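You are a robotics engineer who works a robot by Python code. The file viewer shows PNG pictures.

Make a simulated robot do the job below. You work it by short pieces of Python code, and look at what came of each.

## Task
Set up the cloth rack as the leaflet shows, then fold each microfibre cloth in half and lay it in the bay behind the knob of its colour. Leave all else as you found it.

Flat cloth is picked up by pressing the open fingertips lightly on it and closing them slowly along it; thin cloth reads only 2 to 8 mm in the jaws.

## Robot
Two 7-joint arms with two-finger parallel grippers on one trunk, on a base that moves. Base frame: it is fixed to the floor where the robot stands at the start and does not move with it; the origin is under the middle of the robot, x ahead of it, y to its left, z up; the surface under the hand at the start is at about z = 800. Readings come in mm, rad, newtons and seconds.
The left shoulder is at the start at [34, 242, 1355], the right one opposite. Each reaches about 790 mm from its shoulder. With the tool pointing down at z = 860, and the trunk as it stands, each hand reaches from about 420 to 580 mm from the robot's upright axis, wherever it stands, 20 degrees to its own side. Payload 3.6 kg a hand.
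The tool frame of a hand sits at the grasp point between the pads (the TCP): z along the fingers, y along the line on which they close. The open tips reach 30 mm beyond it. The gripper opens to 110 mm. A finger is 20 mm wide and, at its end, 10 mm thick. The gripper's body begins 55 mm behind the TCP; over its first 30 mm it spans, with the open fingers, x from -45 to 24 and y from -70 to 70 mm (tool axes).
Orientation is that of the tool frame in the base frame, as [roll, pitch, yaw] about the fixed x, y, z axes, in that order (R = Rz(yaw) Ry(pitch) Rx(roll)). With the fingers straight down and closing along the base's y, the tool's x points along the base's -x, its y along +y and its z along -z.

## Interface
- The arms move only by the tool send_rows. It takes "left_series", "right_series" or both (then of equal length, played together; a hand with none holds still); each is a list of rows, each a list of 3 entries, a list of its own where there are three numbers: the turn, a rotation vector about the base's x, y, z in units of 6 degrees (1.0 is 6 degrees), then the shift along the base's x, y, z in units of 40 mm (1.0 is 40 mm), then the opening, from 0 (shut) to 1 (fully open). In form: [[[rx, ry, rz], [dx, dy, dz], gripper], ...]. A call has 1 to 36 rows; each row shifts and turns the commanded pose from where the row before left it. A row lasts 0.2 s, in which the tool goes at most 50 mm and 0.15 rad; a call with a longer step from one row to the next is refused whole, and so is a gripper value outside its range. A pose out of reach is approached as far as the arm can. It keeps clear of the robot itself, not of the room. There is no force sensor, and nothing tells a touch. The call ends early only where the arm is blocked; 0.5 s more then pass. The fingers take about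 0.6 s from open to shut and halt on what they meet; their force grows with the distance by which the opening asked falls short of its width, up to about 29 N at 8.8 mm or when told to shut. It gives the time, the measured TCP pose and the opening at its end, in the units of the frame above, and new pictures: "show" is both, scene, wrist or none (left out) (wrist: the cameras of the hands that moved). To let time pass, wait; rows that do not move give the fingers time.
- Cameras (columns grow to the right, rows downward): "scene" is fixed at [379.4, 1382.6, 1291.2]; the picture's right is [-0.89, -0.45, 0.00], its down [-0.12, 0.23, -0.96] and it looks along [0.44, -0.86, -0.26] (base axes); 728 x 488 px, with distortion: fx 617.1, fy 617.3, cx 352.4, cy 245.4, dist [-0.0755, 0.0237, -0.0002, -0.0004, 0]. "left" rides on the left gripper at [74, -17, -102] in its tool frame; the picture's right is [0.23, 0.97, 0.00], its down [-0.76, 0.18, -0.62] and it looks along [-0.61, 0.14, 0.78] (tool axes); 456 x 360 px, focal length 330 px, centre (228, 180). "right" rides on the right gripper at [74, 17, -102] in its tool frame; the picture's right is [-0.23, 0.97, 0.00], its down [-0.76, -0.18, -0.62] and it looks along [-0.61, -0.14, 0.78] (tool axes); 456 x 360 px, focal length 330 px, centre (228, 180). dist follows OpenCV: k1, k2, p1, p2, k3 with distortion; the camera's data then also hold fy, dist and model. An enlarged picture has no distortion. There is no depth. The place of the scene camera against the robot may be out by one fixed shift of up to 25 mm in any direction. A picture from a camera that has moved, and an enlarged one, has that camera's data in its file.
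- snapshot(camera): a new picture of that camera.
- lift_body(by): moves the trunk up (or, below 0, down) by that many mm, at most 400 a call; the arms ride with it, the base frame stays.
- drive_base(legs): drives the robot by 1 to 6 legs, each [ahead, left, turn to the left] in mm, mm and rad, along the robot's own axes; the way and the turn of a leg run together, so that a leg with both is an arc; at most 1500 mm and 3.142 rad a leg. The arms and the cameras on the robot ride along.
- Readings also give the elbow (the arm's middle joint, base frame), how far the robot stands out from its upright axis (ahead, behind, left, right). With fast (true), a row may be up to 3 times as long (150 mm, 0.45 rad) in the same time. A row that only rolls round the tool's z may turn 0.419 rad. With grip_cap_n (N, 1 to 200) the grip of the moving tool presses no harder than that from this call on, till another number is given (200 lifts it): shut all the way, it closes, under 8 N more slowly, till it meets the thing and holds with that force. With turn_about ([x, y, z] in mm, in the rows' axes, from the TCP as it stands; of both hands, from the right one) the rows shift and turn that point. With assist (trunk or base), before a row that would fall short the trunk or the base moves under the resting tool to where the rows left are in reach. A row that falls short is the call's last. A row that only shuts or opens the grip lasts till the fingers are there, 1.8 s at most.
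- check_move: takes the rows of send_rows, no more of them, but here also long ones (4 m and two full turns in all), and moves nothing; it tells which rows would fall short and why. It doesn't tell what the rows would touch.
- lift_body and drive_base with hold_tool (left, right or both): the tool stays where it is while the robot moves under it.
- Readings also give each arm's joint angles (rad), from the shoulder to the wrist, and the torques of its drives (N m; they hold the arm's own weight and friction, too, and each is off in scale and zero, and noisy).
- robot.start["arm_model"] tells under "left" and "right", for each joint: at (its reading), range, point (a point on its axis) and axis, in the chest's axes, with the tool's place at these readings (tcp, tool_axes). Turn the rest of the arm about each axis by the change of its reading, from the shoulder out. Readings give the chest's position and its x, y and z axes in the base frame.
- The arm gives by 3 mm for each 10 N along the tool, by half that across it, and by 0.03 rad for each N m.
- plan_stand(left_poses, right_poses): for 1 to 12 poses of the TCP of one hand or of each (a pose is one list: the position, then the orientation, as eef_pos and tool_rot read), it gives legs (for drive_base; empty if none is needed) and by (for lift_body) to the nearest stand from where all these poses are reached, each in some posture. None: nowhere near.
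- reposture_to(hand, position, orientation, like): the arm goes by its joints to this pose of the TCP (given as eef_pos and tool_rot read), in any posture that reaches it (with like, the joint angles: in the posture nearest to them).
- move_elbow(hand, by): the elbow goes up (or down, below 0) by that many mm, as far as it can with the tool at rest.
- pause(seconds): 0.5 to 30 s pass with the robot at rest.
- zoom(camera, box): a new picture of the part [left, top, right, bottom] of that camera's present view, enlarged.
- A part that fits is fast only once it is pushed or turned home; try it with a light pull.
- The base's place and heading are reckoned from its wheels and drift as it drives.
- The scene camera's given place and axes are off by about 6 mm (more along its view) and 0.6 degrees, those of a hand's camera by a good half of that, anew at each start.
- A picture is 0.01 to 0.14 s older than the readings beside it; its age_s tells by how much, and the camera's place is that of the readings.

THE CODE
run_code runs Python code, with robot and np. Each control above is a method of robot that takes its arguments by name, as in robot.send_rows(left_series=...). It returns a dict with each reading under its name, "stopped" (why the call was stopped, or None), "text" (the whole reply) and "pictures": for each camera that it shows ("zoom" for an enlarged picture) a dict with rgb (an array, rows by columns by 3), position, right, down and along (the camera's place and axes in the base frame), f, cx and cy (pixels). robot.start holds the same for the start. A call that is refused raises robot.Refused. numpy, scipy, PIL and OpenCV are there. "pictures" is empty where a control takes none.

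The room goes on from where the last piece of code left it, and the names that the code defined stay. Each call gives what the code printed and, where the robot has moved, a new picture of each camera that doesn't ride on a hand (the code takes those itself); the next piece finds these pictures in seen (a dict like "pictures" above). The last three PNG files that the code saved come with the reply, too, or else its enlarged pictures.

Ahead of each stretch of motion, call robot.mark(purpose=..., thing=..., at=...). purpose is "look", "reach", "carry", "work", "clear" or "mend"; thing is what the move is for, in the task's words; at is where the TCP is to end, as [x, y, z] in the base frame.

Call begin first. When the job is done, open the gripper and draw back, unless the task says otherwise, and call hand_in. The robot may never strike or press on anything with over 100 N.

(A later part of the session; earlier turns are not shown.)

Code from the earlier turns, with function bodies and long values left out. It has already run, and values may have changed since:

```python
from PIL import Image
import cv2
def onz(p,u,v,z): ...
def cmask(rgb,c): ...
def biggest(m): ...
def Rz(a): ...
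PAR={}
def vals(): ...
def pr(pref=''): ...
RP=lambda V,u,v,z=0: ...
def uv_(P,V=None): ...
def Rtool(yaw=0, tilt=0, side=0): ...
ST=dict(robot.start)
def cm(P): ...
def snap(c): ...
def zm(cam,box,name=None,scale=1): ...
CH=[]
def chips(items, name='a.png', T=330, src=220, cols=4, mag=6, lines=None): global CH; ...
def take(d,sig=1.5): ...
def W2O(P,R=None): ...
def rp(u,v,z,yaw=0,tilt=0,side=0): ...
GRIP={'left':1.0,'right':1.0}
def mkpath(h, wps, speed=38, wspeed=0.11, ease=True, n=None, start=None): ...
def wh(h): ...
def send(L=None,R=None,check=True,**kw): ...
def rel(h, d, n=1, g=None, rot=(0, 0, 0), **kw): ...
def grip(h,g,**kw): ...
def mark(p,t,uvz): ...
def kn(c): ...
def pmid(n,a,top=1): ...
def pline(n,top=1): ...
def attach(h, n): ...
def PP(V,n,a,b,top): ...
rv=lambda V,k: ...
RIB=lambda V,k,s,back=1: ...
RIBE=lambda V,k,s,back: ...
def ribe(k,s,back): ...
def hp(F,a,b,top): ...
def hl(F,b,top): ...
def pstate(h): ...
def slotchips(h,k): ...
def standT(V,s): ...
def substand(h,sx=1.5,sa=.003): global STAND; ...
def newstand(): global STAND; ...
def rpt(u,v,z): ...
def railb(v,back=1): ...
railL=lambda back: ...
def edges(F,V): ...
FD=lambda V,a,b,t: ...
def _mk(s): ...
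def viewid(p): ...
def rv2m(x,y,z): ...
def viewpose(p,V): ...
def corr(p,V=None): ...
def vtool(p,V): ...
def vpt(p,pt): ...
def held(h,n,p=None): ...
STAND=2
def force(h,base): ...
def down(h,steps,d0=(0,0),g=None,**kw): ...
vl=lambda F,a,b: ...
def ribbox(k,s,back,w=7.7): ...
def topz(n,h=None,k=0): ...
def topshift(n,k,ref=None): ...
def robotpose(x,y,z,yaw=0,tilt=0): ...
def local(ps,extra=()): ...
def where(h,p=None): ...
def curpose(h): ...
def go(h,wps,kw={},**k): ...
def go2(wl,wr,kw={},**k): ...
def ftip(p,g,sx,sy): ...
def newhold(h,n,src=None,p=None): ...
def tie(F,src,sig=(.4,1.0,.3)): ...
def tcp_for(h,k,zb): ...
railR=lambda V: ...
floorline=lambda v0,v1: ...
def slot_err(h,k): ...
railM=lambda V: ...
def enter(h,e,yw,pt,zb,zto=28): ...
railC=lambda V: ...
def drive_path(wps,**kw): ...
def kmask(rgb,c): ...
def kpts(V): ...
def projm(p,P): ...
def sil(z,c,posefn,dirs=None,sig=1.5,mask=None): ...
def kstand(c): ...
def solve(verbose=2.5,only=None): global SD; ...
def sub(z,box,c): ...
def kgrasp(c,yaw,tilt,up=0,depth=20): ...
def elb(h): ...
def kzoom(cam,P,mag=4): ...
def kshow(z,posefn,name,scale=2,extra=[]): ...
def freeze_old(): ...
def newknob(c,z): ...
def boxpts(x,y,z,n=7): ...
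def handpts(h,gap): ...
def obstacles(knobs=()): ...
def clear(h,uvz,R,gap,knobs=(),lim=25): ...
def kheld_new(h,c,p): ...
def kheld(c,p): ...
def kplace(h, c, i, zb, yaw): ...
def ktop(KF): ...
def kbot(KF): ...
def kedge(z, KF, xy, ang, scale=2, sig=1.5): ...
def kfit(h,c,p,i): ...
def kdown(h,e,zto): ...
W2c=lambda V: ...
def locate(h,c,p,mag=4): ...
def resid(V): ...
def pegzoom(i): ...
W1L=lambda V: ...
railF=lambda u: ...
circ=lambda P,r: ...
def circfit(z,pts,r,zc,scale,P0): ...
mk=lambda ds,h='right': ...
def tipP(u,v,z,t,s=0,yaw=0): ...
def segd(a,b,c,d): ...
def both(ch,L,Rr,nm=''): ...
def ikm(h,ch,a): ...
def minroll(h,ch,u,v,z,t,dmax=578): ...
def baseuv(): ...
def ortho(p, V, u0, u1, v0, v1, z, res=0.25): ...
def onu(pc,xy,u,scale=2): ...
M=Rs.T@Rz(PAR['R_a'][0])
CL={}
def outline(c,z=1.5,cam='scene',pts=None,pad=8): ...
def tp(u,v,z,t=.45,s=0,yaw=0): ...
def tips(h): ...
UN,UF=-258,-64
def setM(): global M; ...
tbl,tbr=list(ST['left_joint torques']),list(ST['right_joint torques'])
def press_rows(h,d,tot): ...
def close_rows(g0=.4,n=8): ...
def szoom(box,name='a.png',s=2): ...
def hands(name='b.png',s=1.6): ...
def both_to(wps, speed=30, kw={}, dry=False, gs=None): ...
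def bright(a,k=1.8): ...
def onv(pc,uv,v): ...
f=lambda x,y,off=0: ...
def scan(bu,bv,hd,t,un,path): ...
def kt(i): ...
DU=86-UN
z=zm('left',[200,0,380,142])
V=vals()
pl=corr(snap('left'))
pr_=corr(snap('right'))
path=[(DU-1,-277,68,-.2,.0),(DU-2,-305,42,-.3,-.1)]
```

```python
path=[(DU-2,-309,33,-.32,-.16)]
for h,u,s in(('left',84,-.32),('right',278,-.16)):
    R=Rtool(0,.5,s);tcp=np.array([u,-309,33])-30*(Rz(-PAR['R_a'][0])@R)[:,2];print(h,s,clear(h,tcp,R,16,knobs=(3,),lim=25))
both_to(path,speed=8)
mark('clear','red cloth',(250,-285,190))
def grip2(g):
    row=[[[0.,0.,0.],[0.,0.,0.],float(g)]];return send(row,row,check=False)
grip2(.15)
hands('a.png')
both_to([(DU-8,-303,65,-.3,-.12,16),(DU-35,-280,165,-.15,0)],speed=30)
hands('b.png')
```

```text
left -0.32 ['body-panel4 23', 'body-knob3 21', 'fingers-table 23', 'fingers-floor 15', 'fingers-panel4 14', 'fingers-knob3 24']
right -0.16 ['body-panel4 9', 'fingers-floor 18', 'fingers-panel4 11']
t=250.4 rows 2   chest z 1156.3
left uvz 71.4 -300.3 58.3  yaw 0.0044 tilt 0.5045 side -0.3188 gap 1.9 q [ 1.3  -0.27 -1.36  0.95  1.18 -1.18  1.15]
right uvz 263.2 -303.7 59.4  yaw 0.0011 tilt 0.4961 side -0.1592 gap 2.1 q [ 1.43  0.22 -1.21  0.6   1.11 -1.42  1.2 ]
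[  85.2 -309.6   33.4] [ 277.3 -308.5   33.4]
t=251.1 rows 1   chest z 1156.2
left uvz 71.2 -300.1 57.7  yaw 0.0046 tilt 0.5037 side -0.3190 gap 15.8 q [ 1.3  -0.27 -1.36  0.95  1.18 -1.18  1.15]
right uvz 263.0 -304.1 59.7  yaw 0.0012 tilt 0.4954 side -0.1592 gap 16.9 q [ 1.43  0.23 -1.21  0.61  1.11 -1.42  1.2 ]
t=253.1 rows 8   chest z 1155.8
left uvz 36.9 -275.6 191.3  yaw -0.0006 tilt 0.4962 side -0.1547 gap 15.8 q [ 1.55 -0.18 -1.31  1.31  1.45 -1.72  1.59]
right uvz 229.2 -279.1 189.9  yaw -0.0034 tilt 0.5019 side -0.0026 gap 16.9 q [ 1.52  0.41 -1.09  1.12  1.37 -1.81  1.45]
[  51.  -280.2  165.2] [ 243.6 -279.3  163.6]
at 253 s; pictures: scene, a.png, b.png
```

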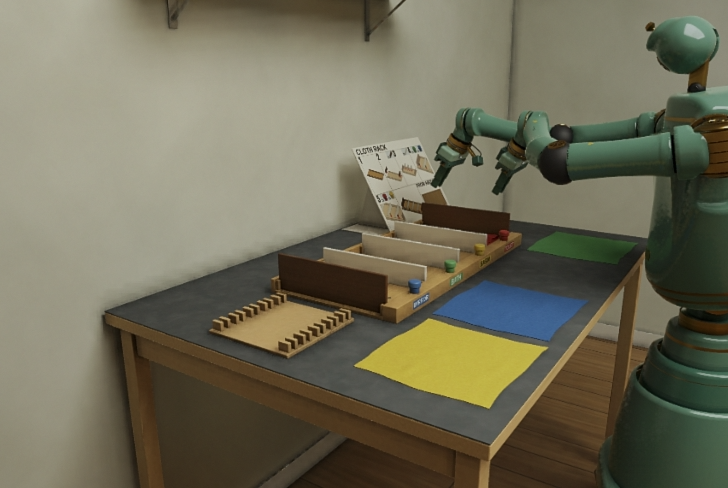

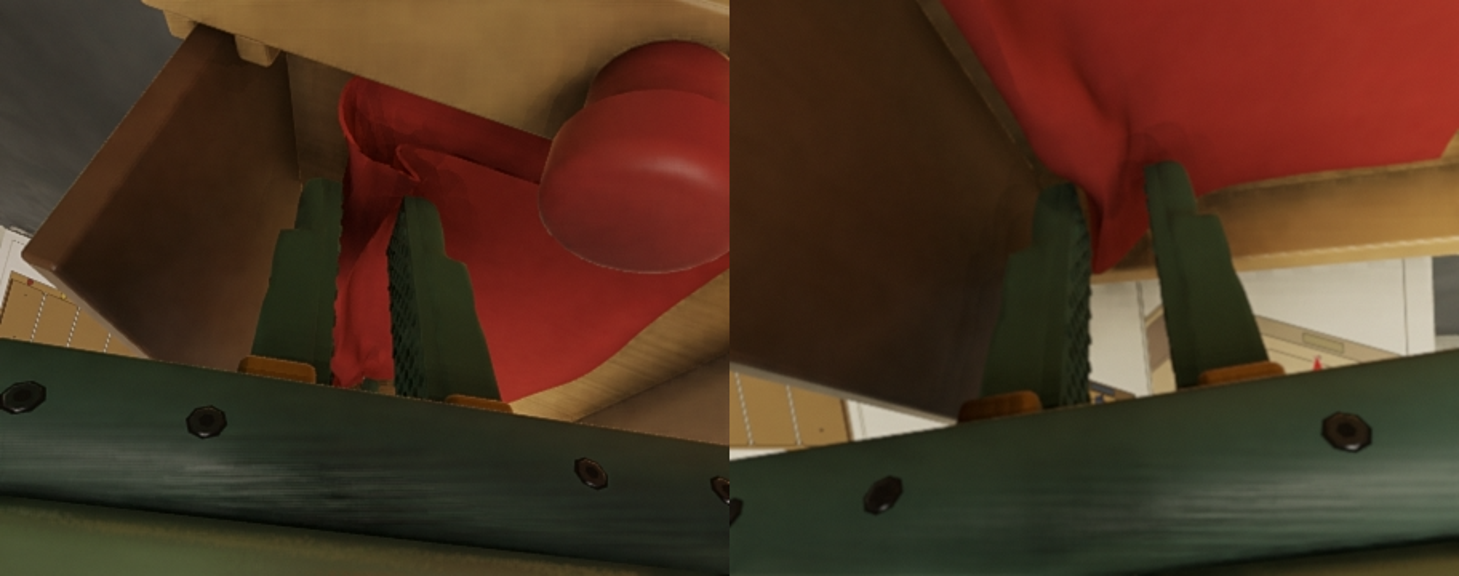

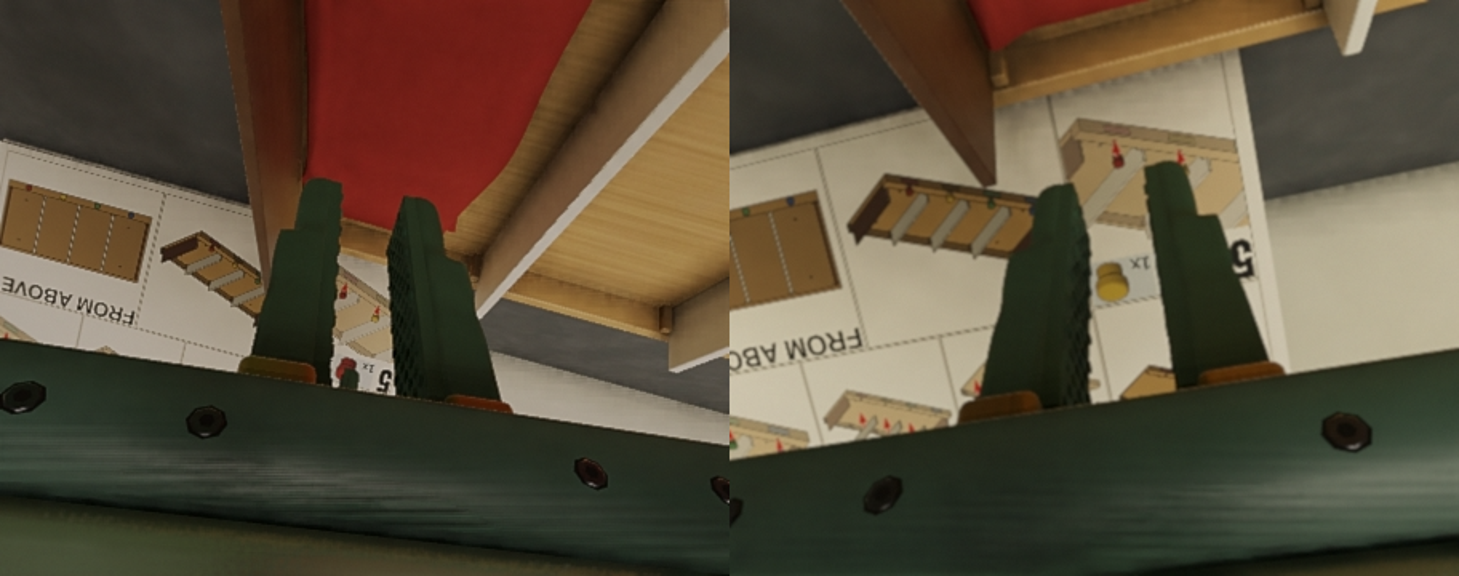

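```python
mark('clear','red cloth',(100,-240,215))
TILT=.45
wl=[(*tp(-85,-232,190,.42,0,-.1),.4)];wr=[(*tp(109,-252,190,.45,0,-.1),.4)]
go2(wl,wr,speed=36)
V=vals();pl=snap('left')
o=ortho(pl,V,0,345,-360,-160,10,res=.4);Image.fromarray(bright(o,1.5)).save('a.png')
hands('b.png')
z=kzoom('left',RP(V,150,-260,10),2);Image.fromarray(bright(z['rgb'],1.5)).resize((912,720),Image.BICUBIC).save('c.png')
```

```text
t=255.3 rows 7   chest z 1155.8
left uvz -96.3 -228.3 217.1  yaw -0.0956 tilt 0.4258 side -0.0000 gap 43.9 q [ 1.73  0.04 -1.43  1.9   1.85 -2.03  2.09]
right uvz 97.7 -252.6 219.2  yaw -0.1006 tilt 0.4514 side 0.0011 gap 43.9 q [ 1.57  0.52 -1.21  1.67  1.79 -2.26  2.21]
at 255 s; pictures: scene, a.png, b.png, c.png
```

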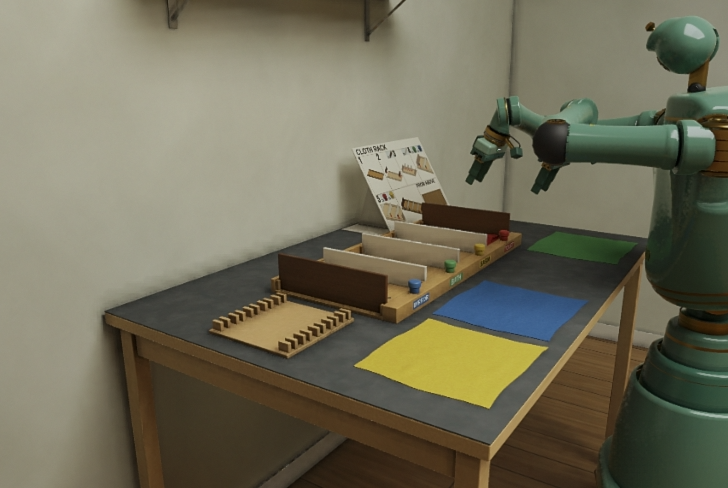

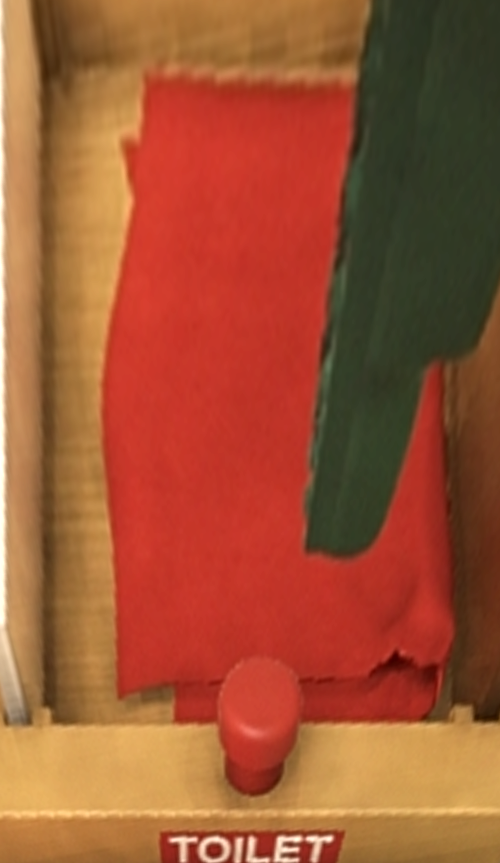

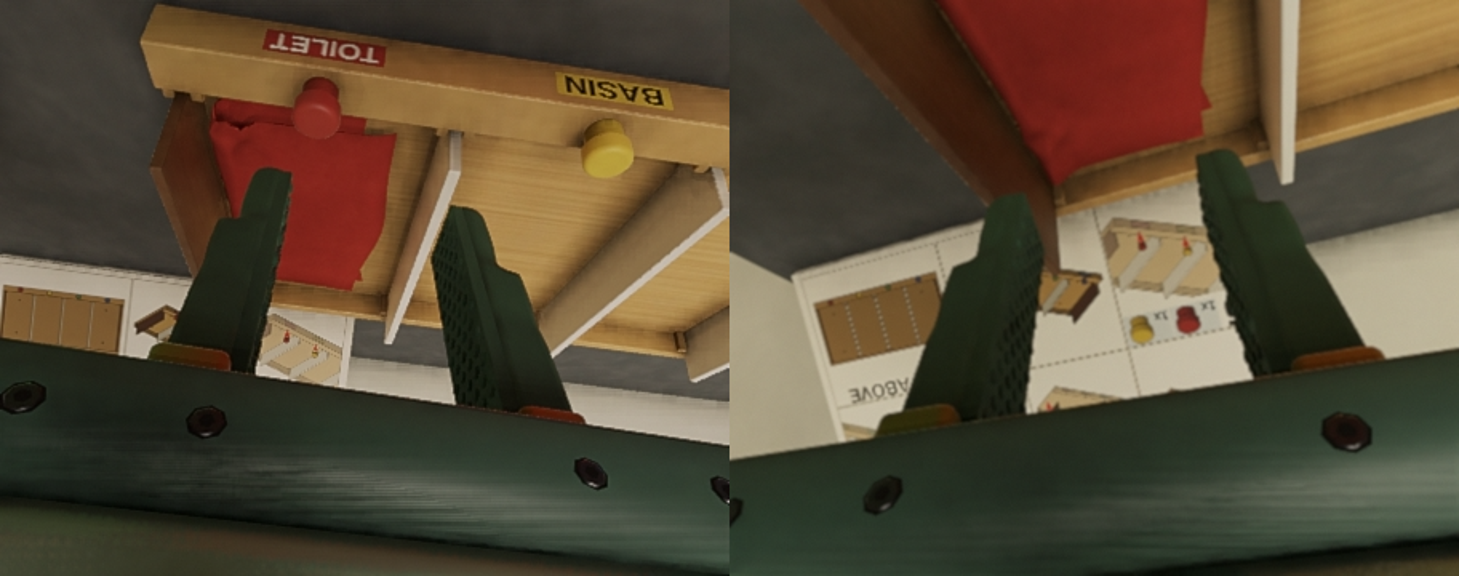

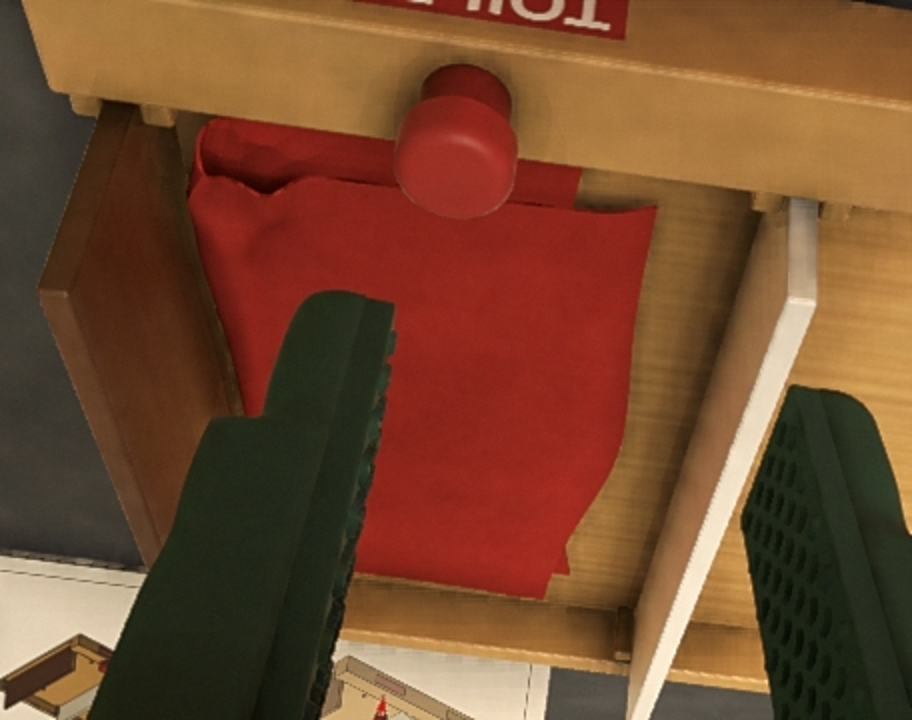

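```python
def edge_v(c,u,side):
    W=CL[c];m=(np.abs(W[:,0]-u)<6);vs=W[m,1];mid=W[:,1].mean();return float(np.median(vs[vs*side>mid*side]))
for c in CL:print(c,[round(edge_v(c,u,s),1) for s in(1,-1) for u in(-262,-160,-68)])
mark('reach','green cloth',(-77,-328,32))
r=drive_path([(-685,-393,.4)]);print(baseuv(),tips('left'),tips('right'));setM()
freeze_old()
def lab(i,s):return lambda V:RP(V,-.2,(1.5-i)*172+s*34.9,25.6)
def railc(s,u=0,z=34):return lambda V:RP(V,u,s*359,z)
chips([('left','lab3-',lab(3,-1)),('left','lab3+',lab(3,1)),('left','lab2-',lab(2,-1)),('left','lab2+',lab(2,1)),('left','rib4',ribe(4,1,1)),('left','rib3',ribe(3,-1,1)),('right','rib4',ribe(4,1,1)),('right','rib3',ribe(3,-1,1))],'a.png',T=330,src=300,mag=4)
hands()
```

```text
yellow [563.8, 569.9, 559.6, 310.0, 310.8, 304.0]
blue [276.1, 281.1, 271.6, 19.8, 19.2, 15.2]
red [-13.7, -7.9, -18.1, -270.9, -271.2, -274.5]
green [-304.3, -298.2, -308.5, -559.5, -559.3, -563.5]
[[-203.8   -56.54    0.09]] goal 59.77537713592958 -340.0439318014721 0.27887443379534077
t 257.5 stopped None
left [479.6, -310.2, 1016.5] [-3.141, 0.422, 3.021] gap 43.9 q [1.73, 0.035, -1.433, 1.902, 1.85, -2.028, 2.094] elbow [373.8, -14.3, 1150.0]
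right [673.8, -336.8, 1018.0] [3.139, 0.449, 3.019] gap 43.9 q [1.574, 0.515, -1.21, 1.669, 1.792, -2.262, 2.208] elbow [514.9, -595.2, 1112.0]
base [55.0, -345.1, 0.286] chest [119.3, -321.1, 1155.1] [0.9447, 0.2752, -0.1785] out [625.0, 296.0, 299.0, 444.0] [-268.0, 495.0]
[]
[-689.13 -398.6     0.41] [-259.9 -313.   188.9] [ -62.6 -316.2  190.9]
at 257 s; pictures: scene, a.png, b.png
```

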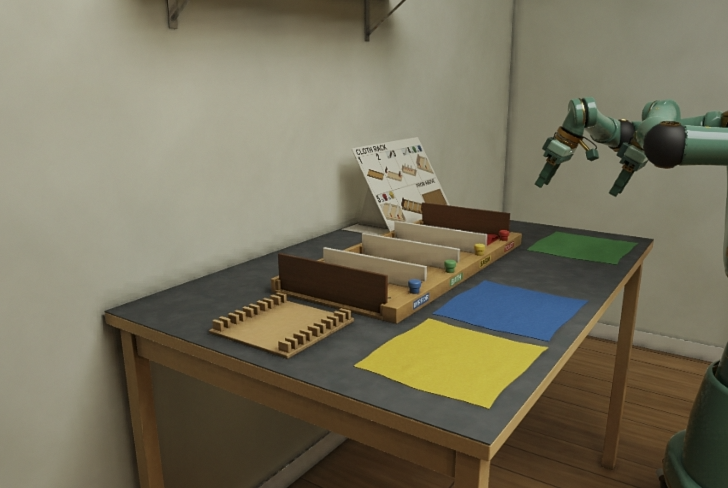

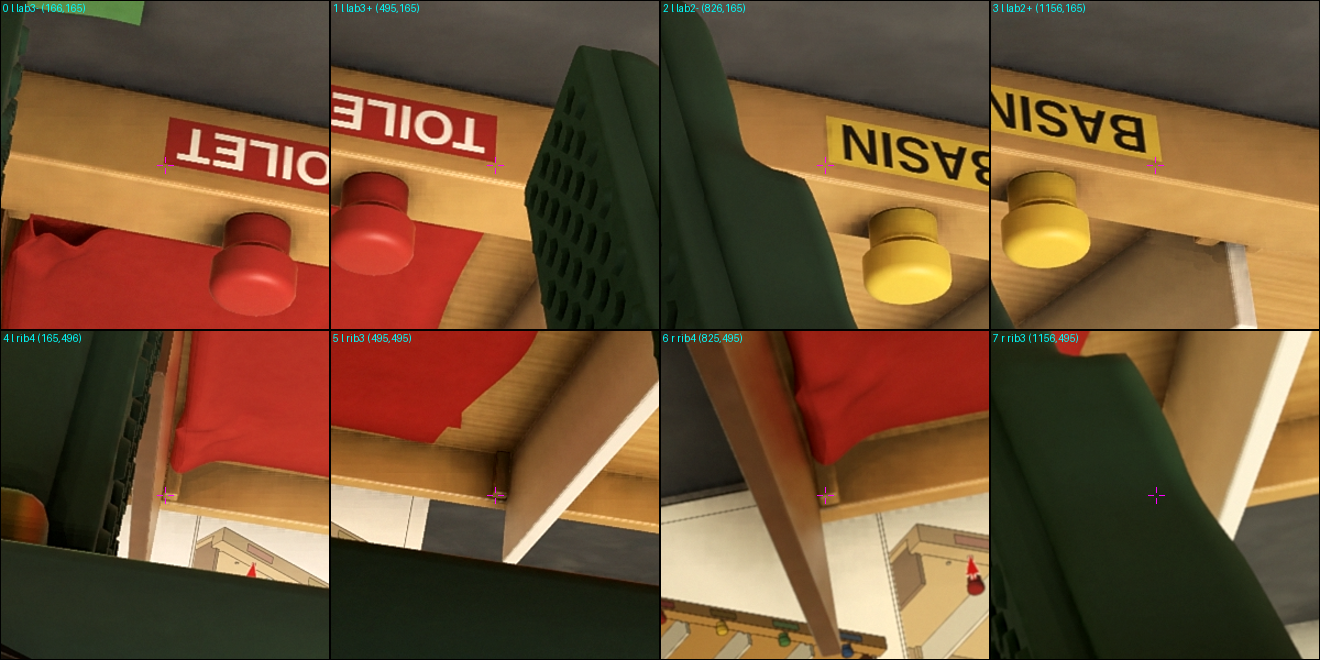

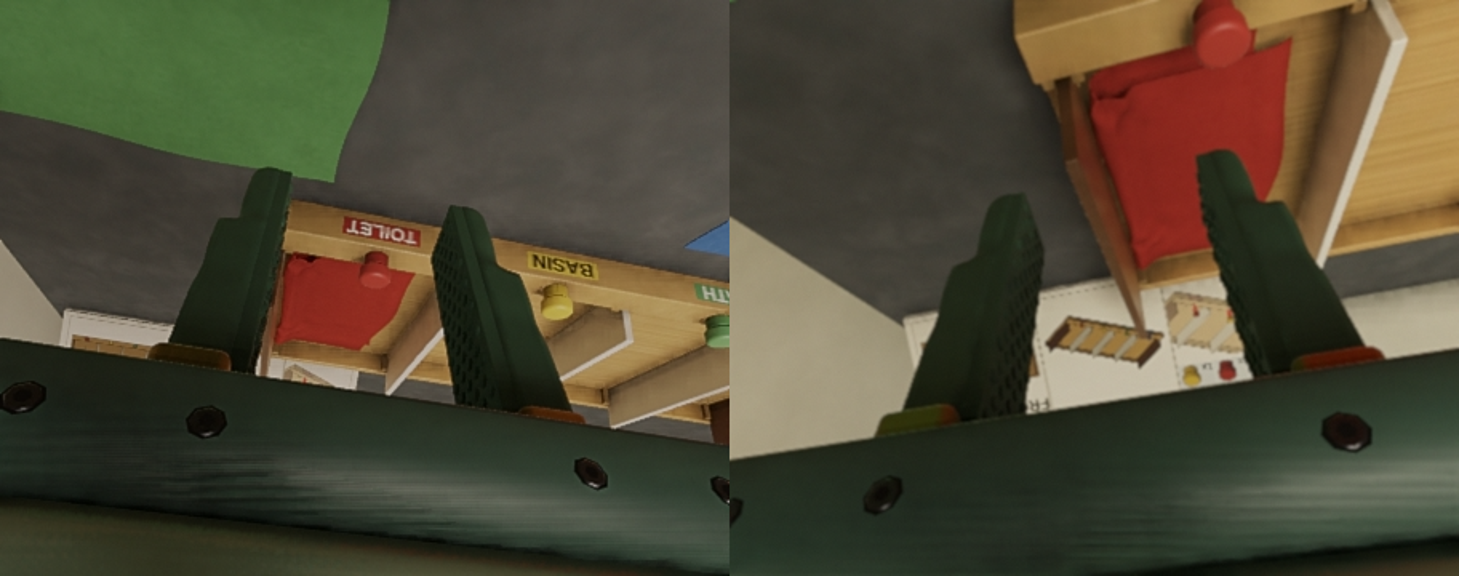

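```python
take({0:(164,160),1:(497,161),2:(828,162),3:(1160,160),4:(171,494),5:(501,495),6:(829,495)},sig=2.5)
solve(9,only=local([CH[0]['z'],CH[6]['z']]));pr('s%d_'%STAND);print(baseuv(),tips('left'),tips('right'));setM()
OP=36/110
def hover(c,side,inn=22,z=22):
    vn=edge_v(c,-262,side)-1-side*inn;vf=edge_v(c,-68,side)-1-side*inn
    du=0 if side>0 else -6
    mark('reach',c+' cloth',(UF+du-13,vf,32))
    go2([(*tp(UN+du,vn,z),OP)],[(*tp(UF+du,vf,z),OP)],speed=32);print(tips('left'),tips('right'));return vn,vf
def edge_seen(c,h,side,u):
    V=vals();p=corr(snap(h));m=biggest(cmask(p['rgb'],c));ct=max(cv2.findContours(m,cv2.RETR_EXTERNAL,cv2.CHAIN_APPROX_NONE)[0],key=len)[:,0,:].astype(float)
    ct=ct[(ct[:,1]<230)];W=np.array([uv_(onz(p,a,b,V['zt']+2)) for a,b in ct])
    k=np.argmax(W@np.array([-1 if h=='left' else 1,side*1.0])-1e3*(np.abs(W[:,0]-u)>60));print(h,'corner',W[k].round(1),end=' ')
    for du in(-12,0,12):
        s=W[np.abs(W[:,0]-u-du)<3];print(round(float((s[:,1]*side).max()*side),1) if len(s) else None,end=' ')
    print()
vn,vf=hover('green',1)
edge_seen('green','left',1,-262);edge_seen('green','right',1,-68)
hands('a.png')
```

```text
rms 0.381
s8_x=-3.7±1.4; s8_y=3.5±2.8; s8_a=-0.01672±0.0031
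[-688.59 -392.96    0.4 ] [-258.6 -310.7  189.1] [ -61.6 -315.   190.7]
t=259.6 rows 8   chest z 1155.4
left uvz -270.7 -327.0 48.4  yaw -0.0048 tilt 0.4498 side 0.0053 gap 37.1 q [ 1.36  0.   -1.66  1.79  1.29 -1.82  1.99]
right uvz -75.4 -330.3 49.3  yaw -0.0009 tilt 0.4479 side 0.0010 gap 36.4 q [ 1.22  0.55 -1.25  1.63  1.28 -1.87  1.99]
[-257.7 -326.9   21.4] [ -62.4 -330.3   22.3]
left corner [-285. -306.] -305.3 -305.2 -305.2 
right corner [ -34.6 -310.7] -307.4 -308.0 -308.4
at 260 s; pictures: scene, a.png
```

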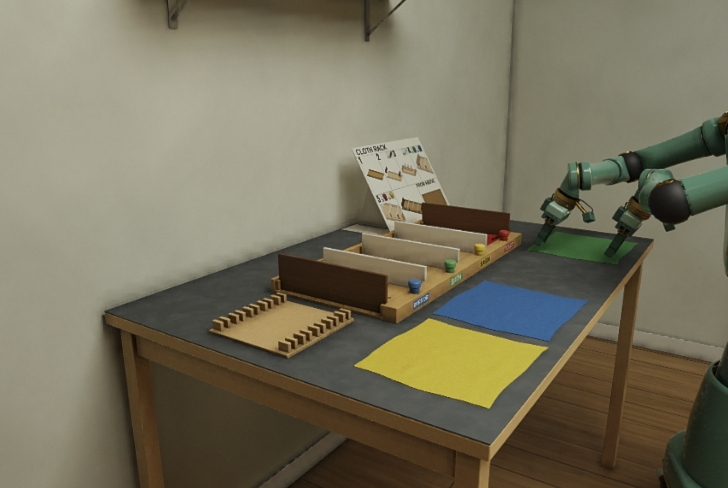

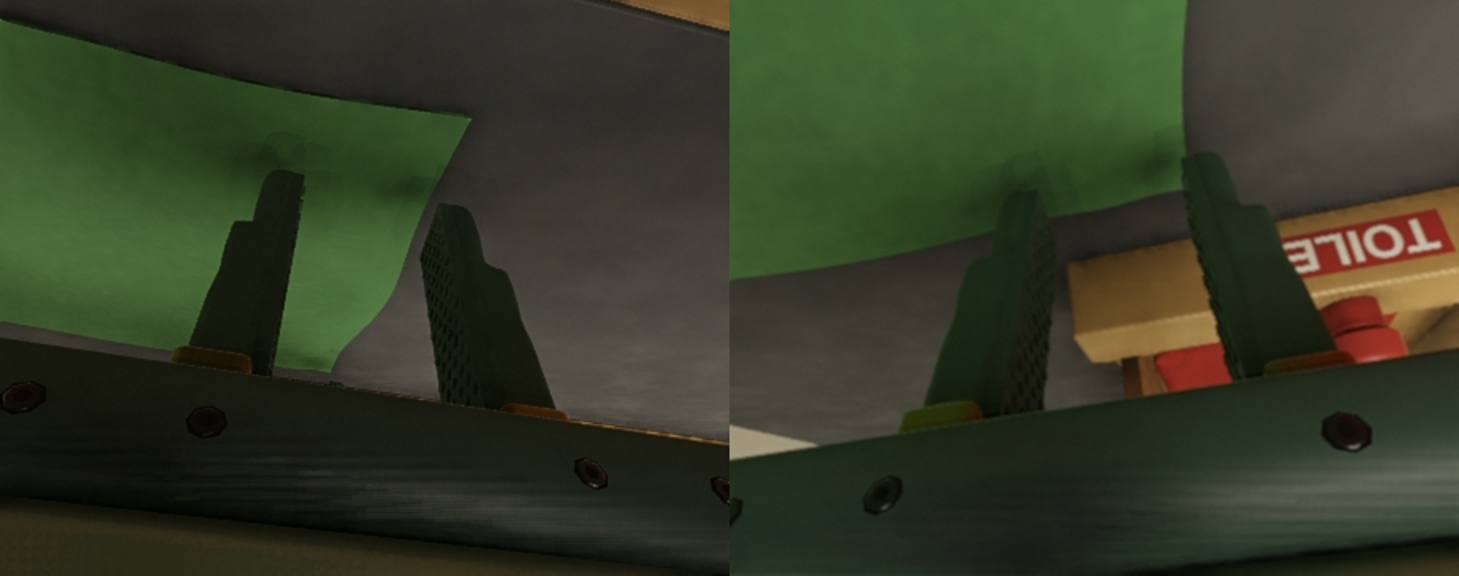

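```python
def pinch(c,dl,dr,zl,zr):
    global tbl,tbr
    tbl,tbr=list(ST['left_joint torques']),list(ST['right_joint torques'])
    n=10;gs=np.linspace(GRIP['left'],0,n+1)[1:]
    cl=[[[0.,0.,0.],[0.,0.,0.1/40],float(g)] for g in gs]
    send(press_rows('left',dl,zl),press_rows('right',dr,zr));force('left',tbl);force('right',tbr)
    t=tips('right');mark('work',c+' cloth',(t[0]-13,t[1],32))
    send(cl,cl,check=False);print(tips('left'),tips('right'))
pinch('green',(0,-1.5),(-1,-.7),18.7,19.2)
szoom([520,215,640,275],'a.png');
def handz(name='b.png',box=(150,30,310,156)):
    a=np.hstack([zm('left',list(box))['rgb'],zm('right',list(box))['rgb']]);Image.fromarray(bright(a,1.3)).resize((1460,576),Image.BICUBIC).save(name)
handz()
```

```text
t=261.0 rows 4   chest z 1156.0
left uvz -271.7 -329.4 33.6  yaw -0.0063 tilt 0.4518 side 0.0023 gap 34.6 q [ 1.33 -0.   -1.68  1.76  1.24 -1.78  1.97]
right uvz -78.2 -330.8 32.2  yaw -0.0045 tilt 0.4520 side 0.0038 gap 36.2 q [ 1.19  0.54 -1.26  1.62  1.23 -1.82  1.97]
   push (u,v,z) N [-1.2  0.8 -5.4] dtau [-1.96  0.8  -1.92 -0.92  0.67  0.07 -0.06]
   push (u,v,z) N [-0.9 -1.  -5.1] dtau [-3.15  0.24 -2.14 -0.13  0.43  0.01 -0.09]
t=265.5 rows 10   chest z 1155.9
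left uvz -271.9 -328.9 33.6  yaw -0.0058 tilt 0.4505 side 0.0018 gap 2.0 q [ 1.33  0.   -1.68  1.77  1.24 -1.78  1.97]
right uvz -78.9 -332.3 33.0  yaw -0.0014 tilt 0.4504 side -0.0013 gap 0.0 q [ 1.19  0.54 -1.26  1.62  1.24 -1.83  1.98]
[-258.8 -329.     6.6] [ -65.9 -332.4    6. ]
at 266 s; pictures: scene, a.png, b.png
```

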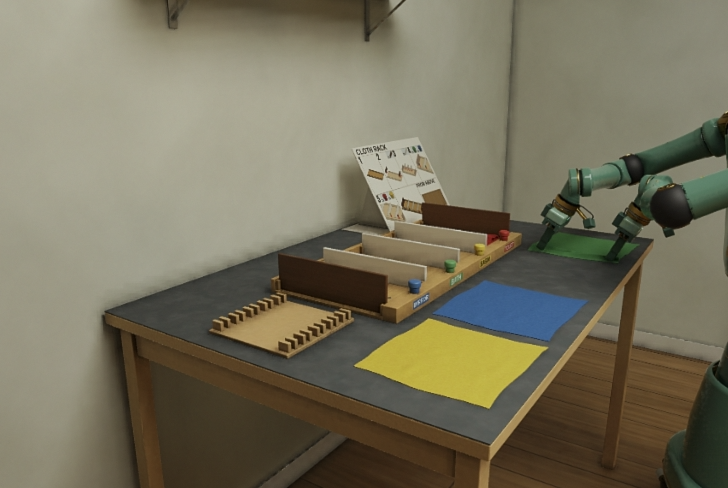

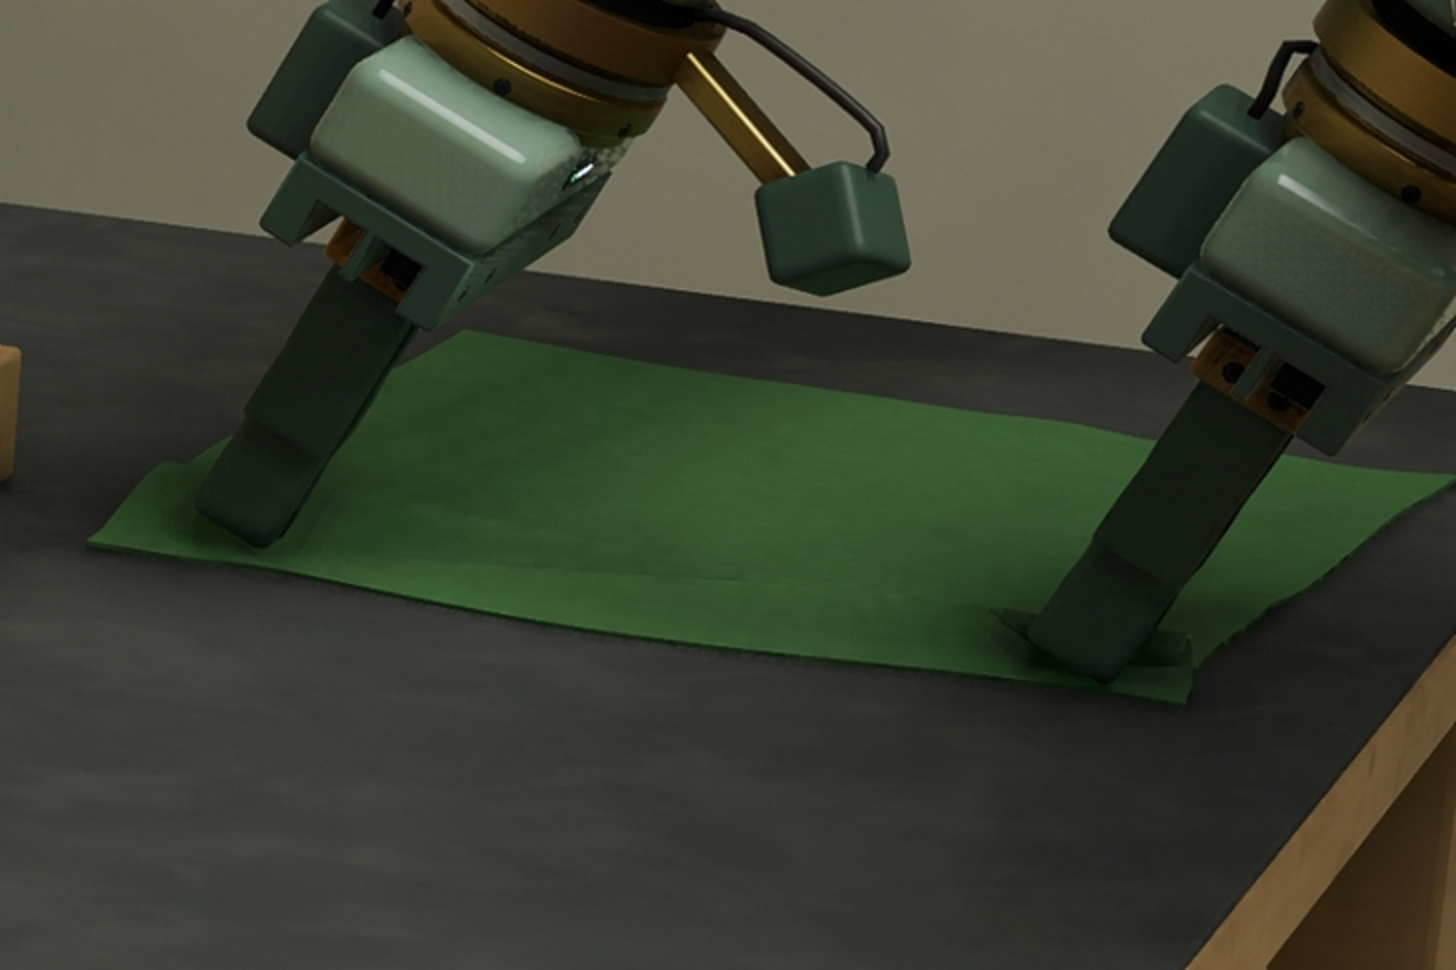

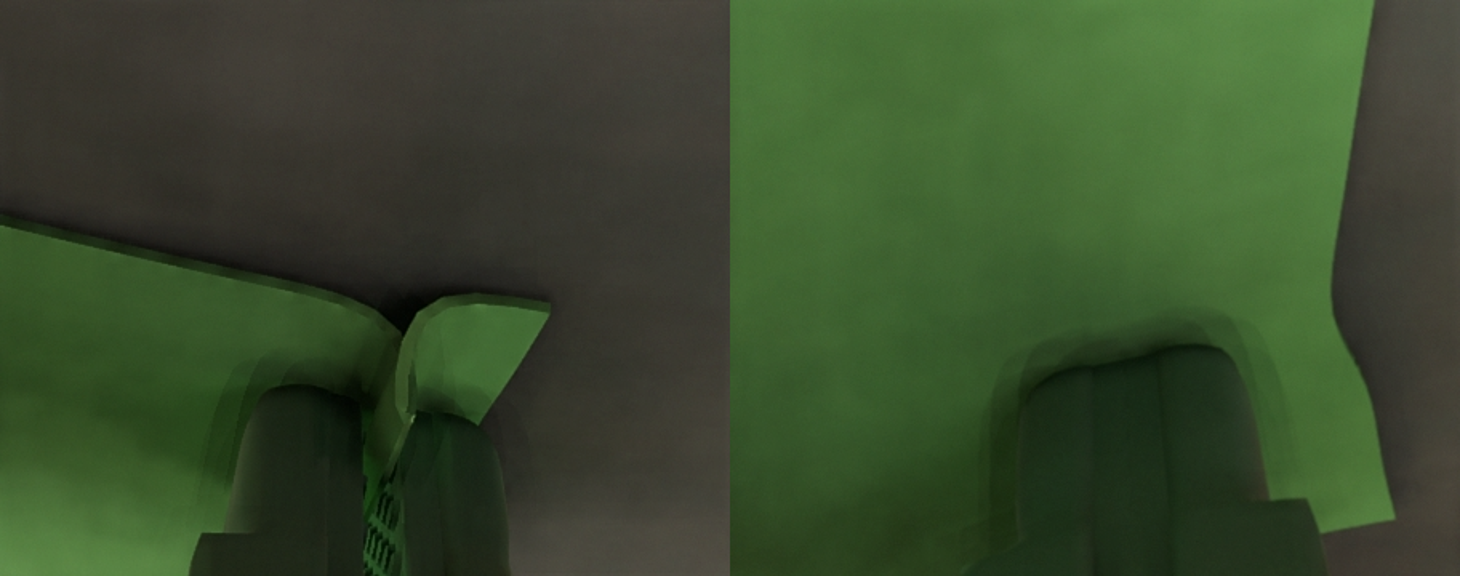

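```python
edge_seen('green','right',1,-68)
mark('mend','green cloth',(-77,-334,32))
rows=[[[0.,0.,0.],[float(x) for x in M@np.array(d,float)/40],g] for d,g in(((0,0,9),0.),((0,0,3),.2),((0,-2,0),.39),((0,-1,-2),.39))]
send(R=rows);tbr=list(ST['right_joint torques']);print(tips('right'))
edge_seen('green','right',1,-68);edge_seen('green','right',1,-100)
hands('a.png')
```

```text
right corner [ -36.9 -310.1] -312.8 -311.7 -310.4 
t=266.6 rows 4   chest z 1155.9
right uvz -77.9 -334.4 43.8  yaw -0.0003 tilt 0.4516 side 0.0007 gap 42.7 q [ 1.2   0.56 -1.25  1.64  1.26 -1.86  1.99]
[ -64.8 -334.4   16.8]
right corner [ -35.9 -311.1] -308.2 -308.2 -322.3 
right corner [ -40.4 -310.9] -309.7 -305.2 -307.2
at 267 s; pictures: scene, a.png
```

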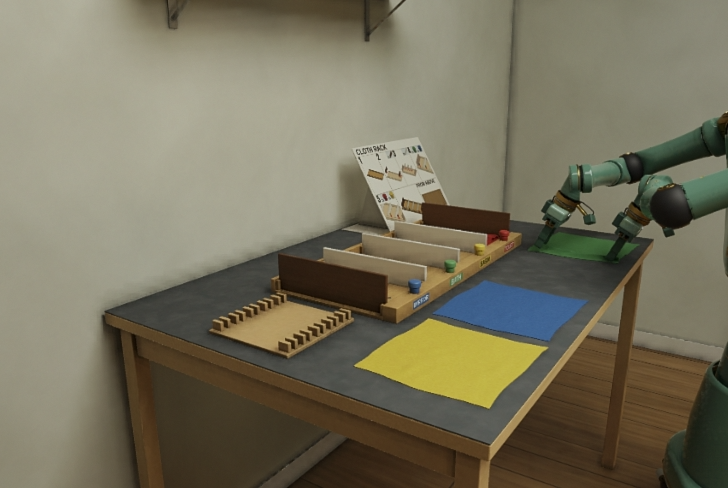

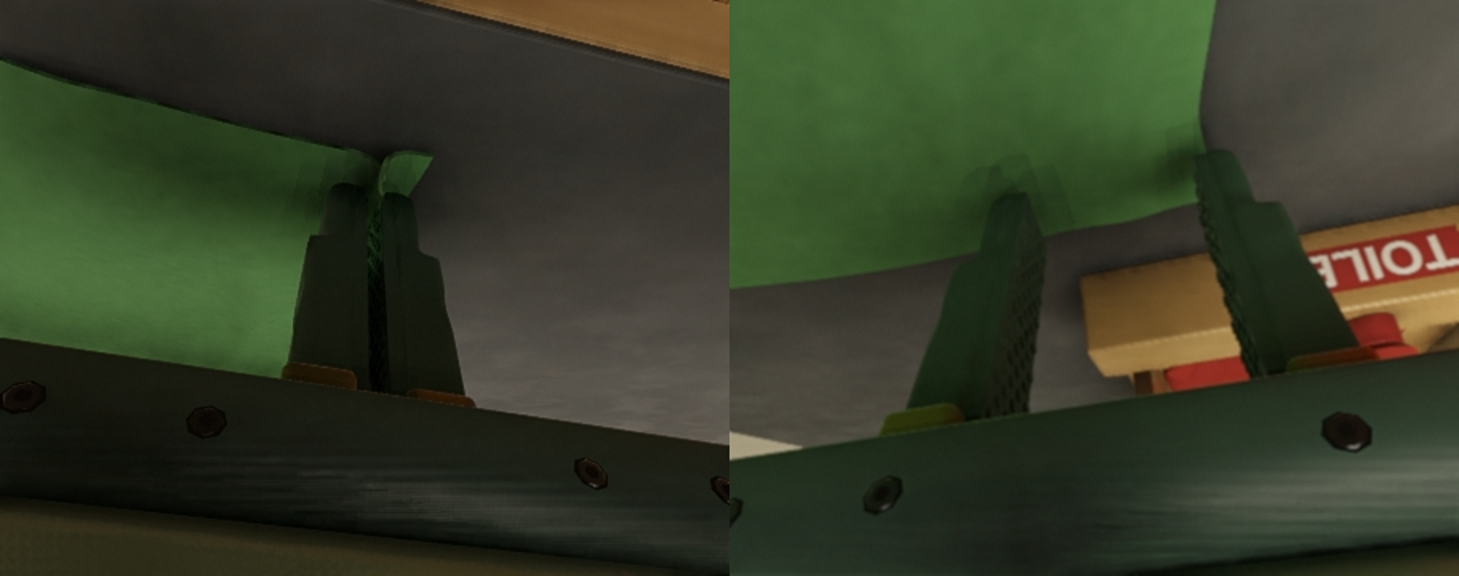

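```python
send(R=press_rows('right',(0,-1.5),13.5));force('right',tbr);print(tips('right'))
gs=np.linspace(GRIP['right'],0,11)[1:]
send(R=[[[0.,0.,0.],[0.,0.,0.1/40],float(g)] for g in gs],check=False);print(tips('right'))
szoom([520,215,640,275],'a.png');handz()
```

```text
t=267.5 rows 4   chest z 1156.1
right uvz -77.7 -335.0 33.1  yaw -0.0001 tilt 0.4546 side 0.0021 gap 42.5 q [ 1.19  0.56 -1.25  1.63  1.23 -1.83  1.97]
   push (u,v,z) N [  1.2   0.7 -10.5] dtau [-5.26 -0.05 -2.9  -1.2   0.58  0.25 -0.05]
[ -64.5 -334.9    6.2]
t=272.1 rows 10   chest z 1155.9
right uvz -78.4 -336.7 32.8  yaw -0.0034 tilt 0.4563 side 0.0052 gap 2.3 q [ 1.18  0.56 -1.25  1.63  1.23 -1.83  1.97]
[ -65.2 -336.6    5.8]
at 272 s; pictures: scene, a.png, b.png
```

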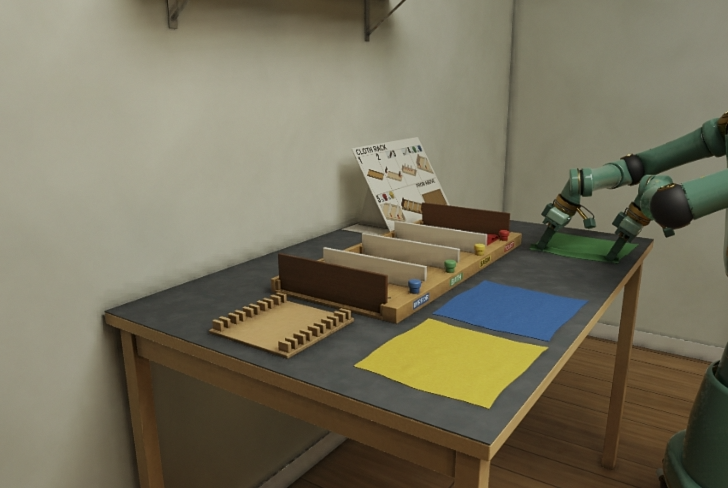

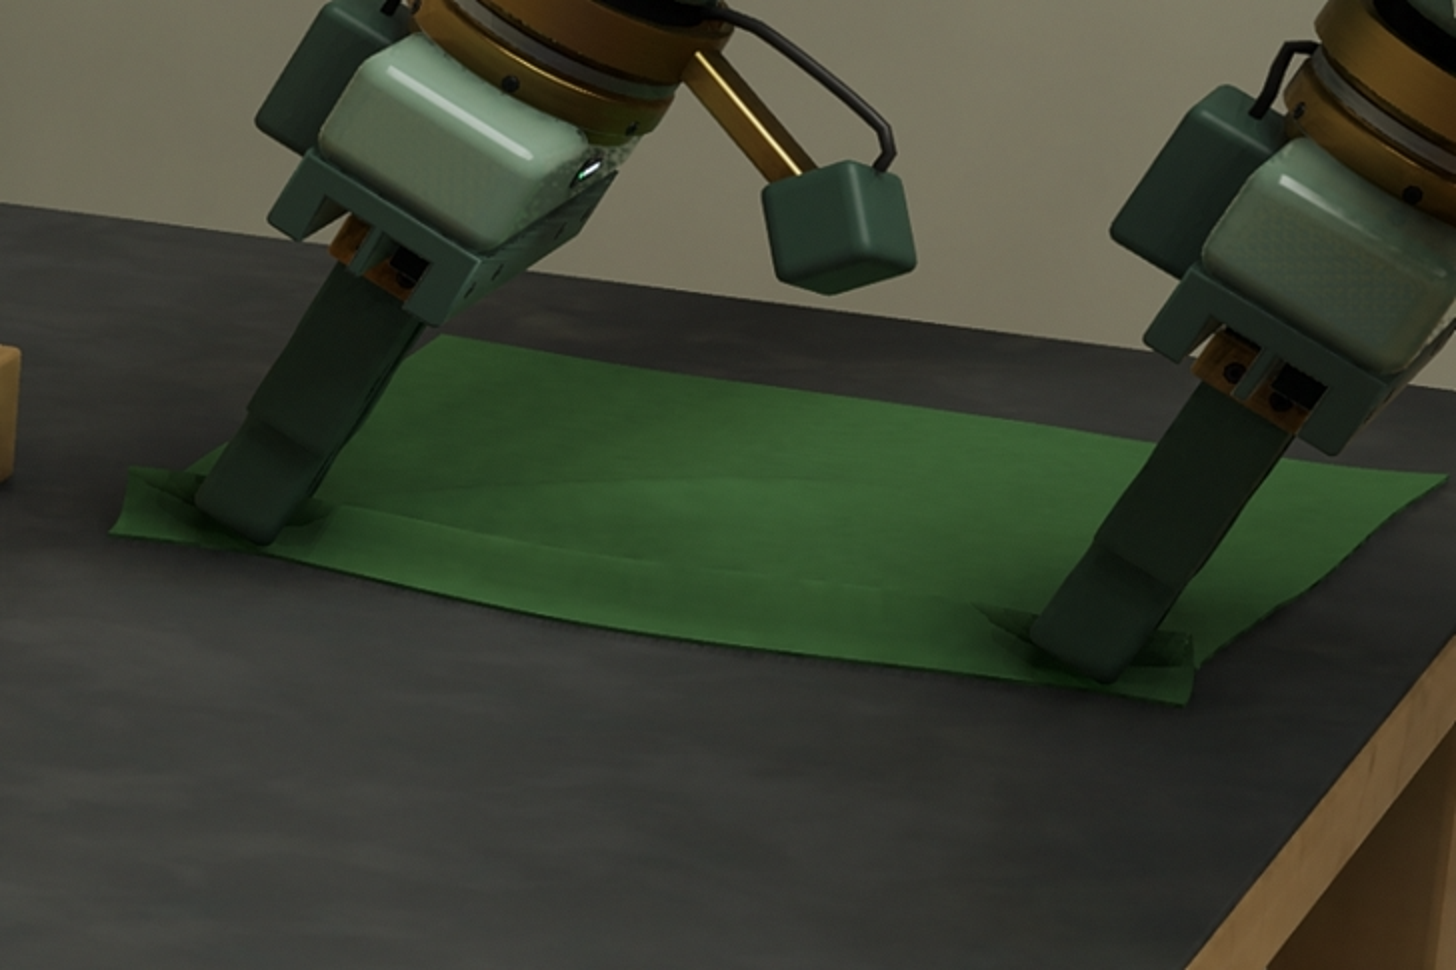

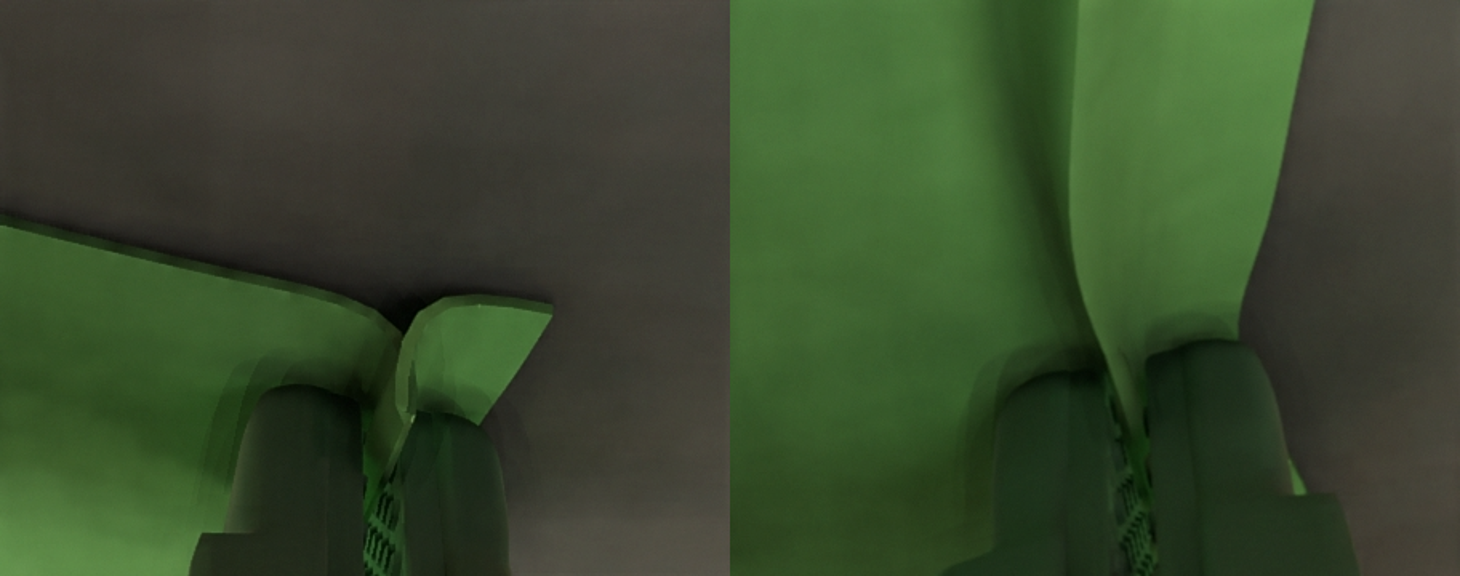

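```python
zp=[(156,290,0,.4),(156,240,0,.4),(100,190,-.1,.2),(42,120,-.3,0),(90,90,-.1,.15),(114,28,0,.15)]
for bv,hd in((80,.3),(40,.36),(20,.4)):
    print(bv,hd);scan(-510,bv,hd,.5,78,zp)
```

```text
80 0.3
(156, 290, 0, 0.4) L d524 e0.0 q2 -0.07 | R d580 e0.0 q2 0.24 | Rfore-Lwrist 163
(156, 240, 0, 0.4) L d513 e0.0 q2 -0.05 | R d572 e0.0 q2 0.28 | Rfore-Lwrist 168
(100, 190, -0.1, 0.2) L d521 e0.0 q2 -0.14 | R d558 e0.0 q2 0.37 | Rfore-Lwrist 151
(42, 120, -0.3, 0) L d532 e0.0 q2 -0.19 | R d552 e0.0 q2 0.43 | Rfore-Lwrist 145
(90, 90, -0.1, 0.15) L d529 e0.0 q2 -0.17 | R d561 e0.0 q2 0.37 | Rfore-Lwrist 149
(114, 28, 0, 0.15) L d539 e0.0 q2 -0.18 | R d580 e0.0 q2 0.25 | Rfore-Lwrist 138
40 0.36
(156, 290, 0, 0.4) L d526 e0.0 q2 -0.06 | R d580 e0.0 q2 0.24 | Rfore-Lwrist 168
(156, 240, 0, 0.4) L d515 e0.0 q2 -0.04 | R d572 e0.0 q2 0.28 | Rfore-Lwrist 173
(100, 190, -0.1, 0.2) L d521 e0.0 q2 -0.12 | R d558 e0.0 q2 0.37 | Rfore-Lwrist 156
(42, 120, -0.3, 0) L d531 e0.0 q2 -0.16 | R d551 e0.0 q2 0.44 | Rfore-Lwrist 150
(90, 90, -0.1, 0.15) L d528 e0.0 q2 -0.14 | R d561 e0.0 q2 0.37 | Rfore-Lwrist 154
(114, 28, 0, 0.15) L d538 e0.0 q2 -0.15 | R d581 e0.0 q2 0.25 | Rfore-Lwrist 144
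20 0.4
(156, 290, 0, 0.4) L d530 e0.0 q2 -0.06 | R d579 e0.0 q2 0.26 | Rfore-Lwrist 171
(156, 240, 0, 0.4) L d520 e0.0 q2 -0.05 | R d571 e0.0 q2 0.30 | Rfore-Lwrist 175
(100, 190, -0.1, 0.2) L d524 e0.0 q2 -0.13 | R d556 e0.0 q2 0.39 | Rfore-Lwrist 159
(42, 120, -0.3, 0) L d534 e0.0 q2 -0.18 | R d549 e0.0 q2 0.46 | Rfore-Lwrist 153
(90, 90, -0.1, 0.15) L d530 e0.0 q2 -0.15 | R d559 e0.0 q2 0.39 | Rfore-Lwrist 157
(114, 28, 0, 0.15) L d541 e0.0 q2 -0.16 | R d580 e0.0 q2 0.27 | Rfore-Lwrist 147
at 272 s; pictures: none, as the robot has not moved
```

```python
mark('carry','green cloth',(-8,-285,340))
TILT=.47;UF=-65;UN=-259
both_to([(0,-334,25,0,0,12),(0,-350,120,0,0,28),(4,-340,230,0,.08,30),(70,-285,315,0,.25,28)])
szoom([450,100,660,270],'a.png');hands()
```

```text
t=275.9 rows 16   chest z 1152.3
left uvz -200.3 -286.4 340.1  yaw 0.0060 tilt 0.4708 side -0.0006 gap 2.0 q [ 1.89 -0.02 -1.2   1.55  2.02 -2.18  1.87]
right uvz -9.3 -293.1 337.6  yaw 0.0040 tilt 0.4679 side 0.2450 gap 2.3 q [ 1.71  0.42 -0.96  1.32  1.75 -2.12  1.77]
[-186.6 -286.3  313.1] [   3.8 -285.8  311.6]
at 277 s; pictures: scene, a.png, b.png
```

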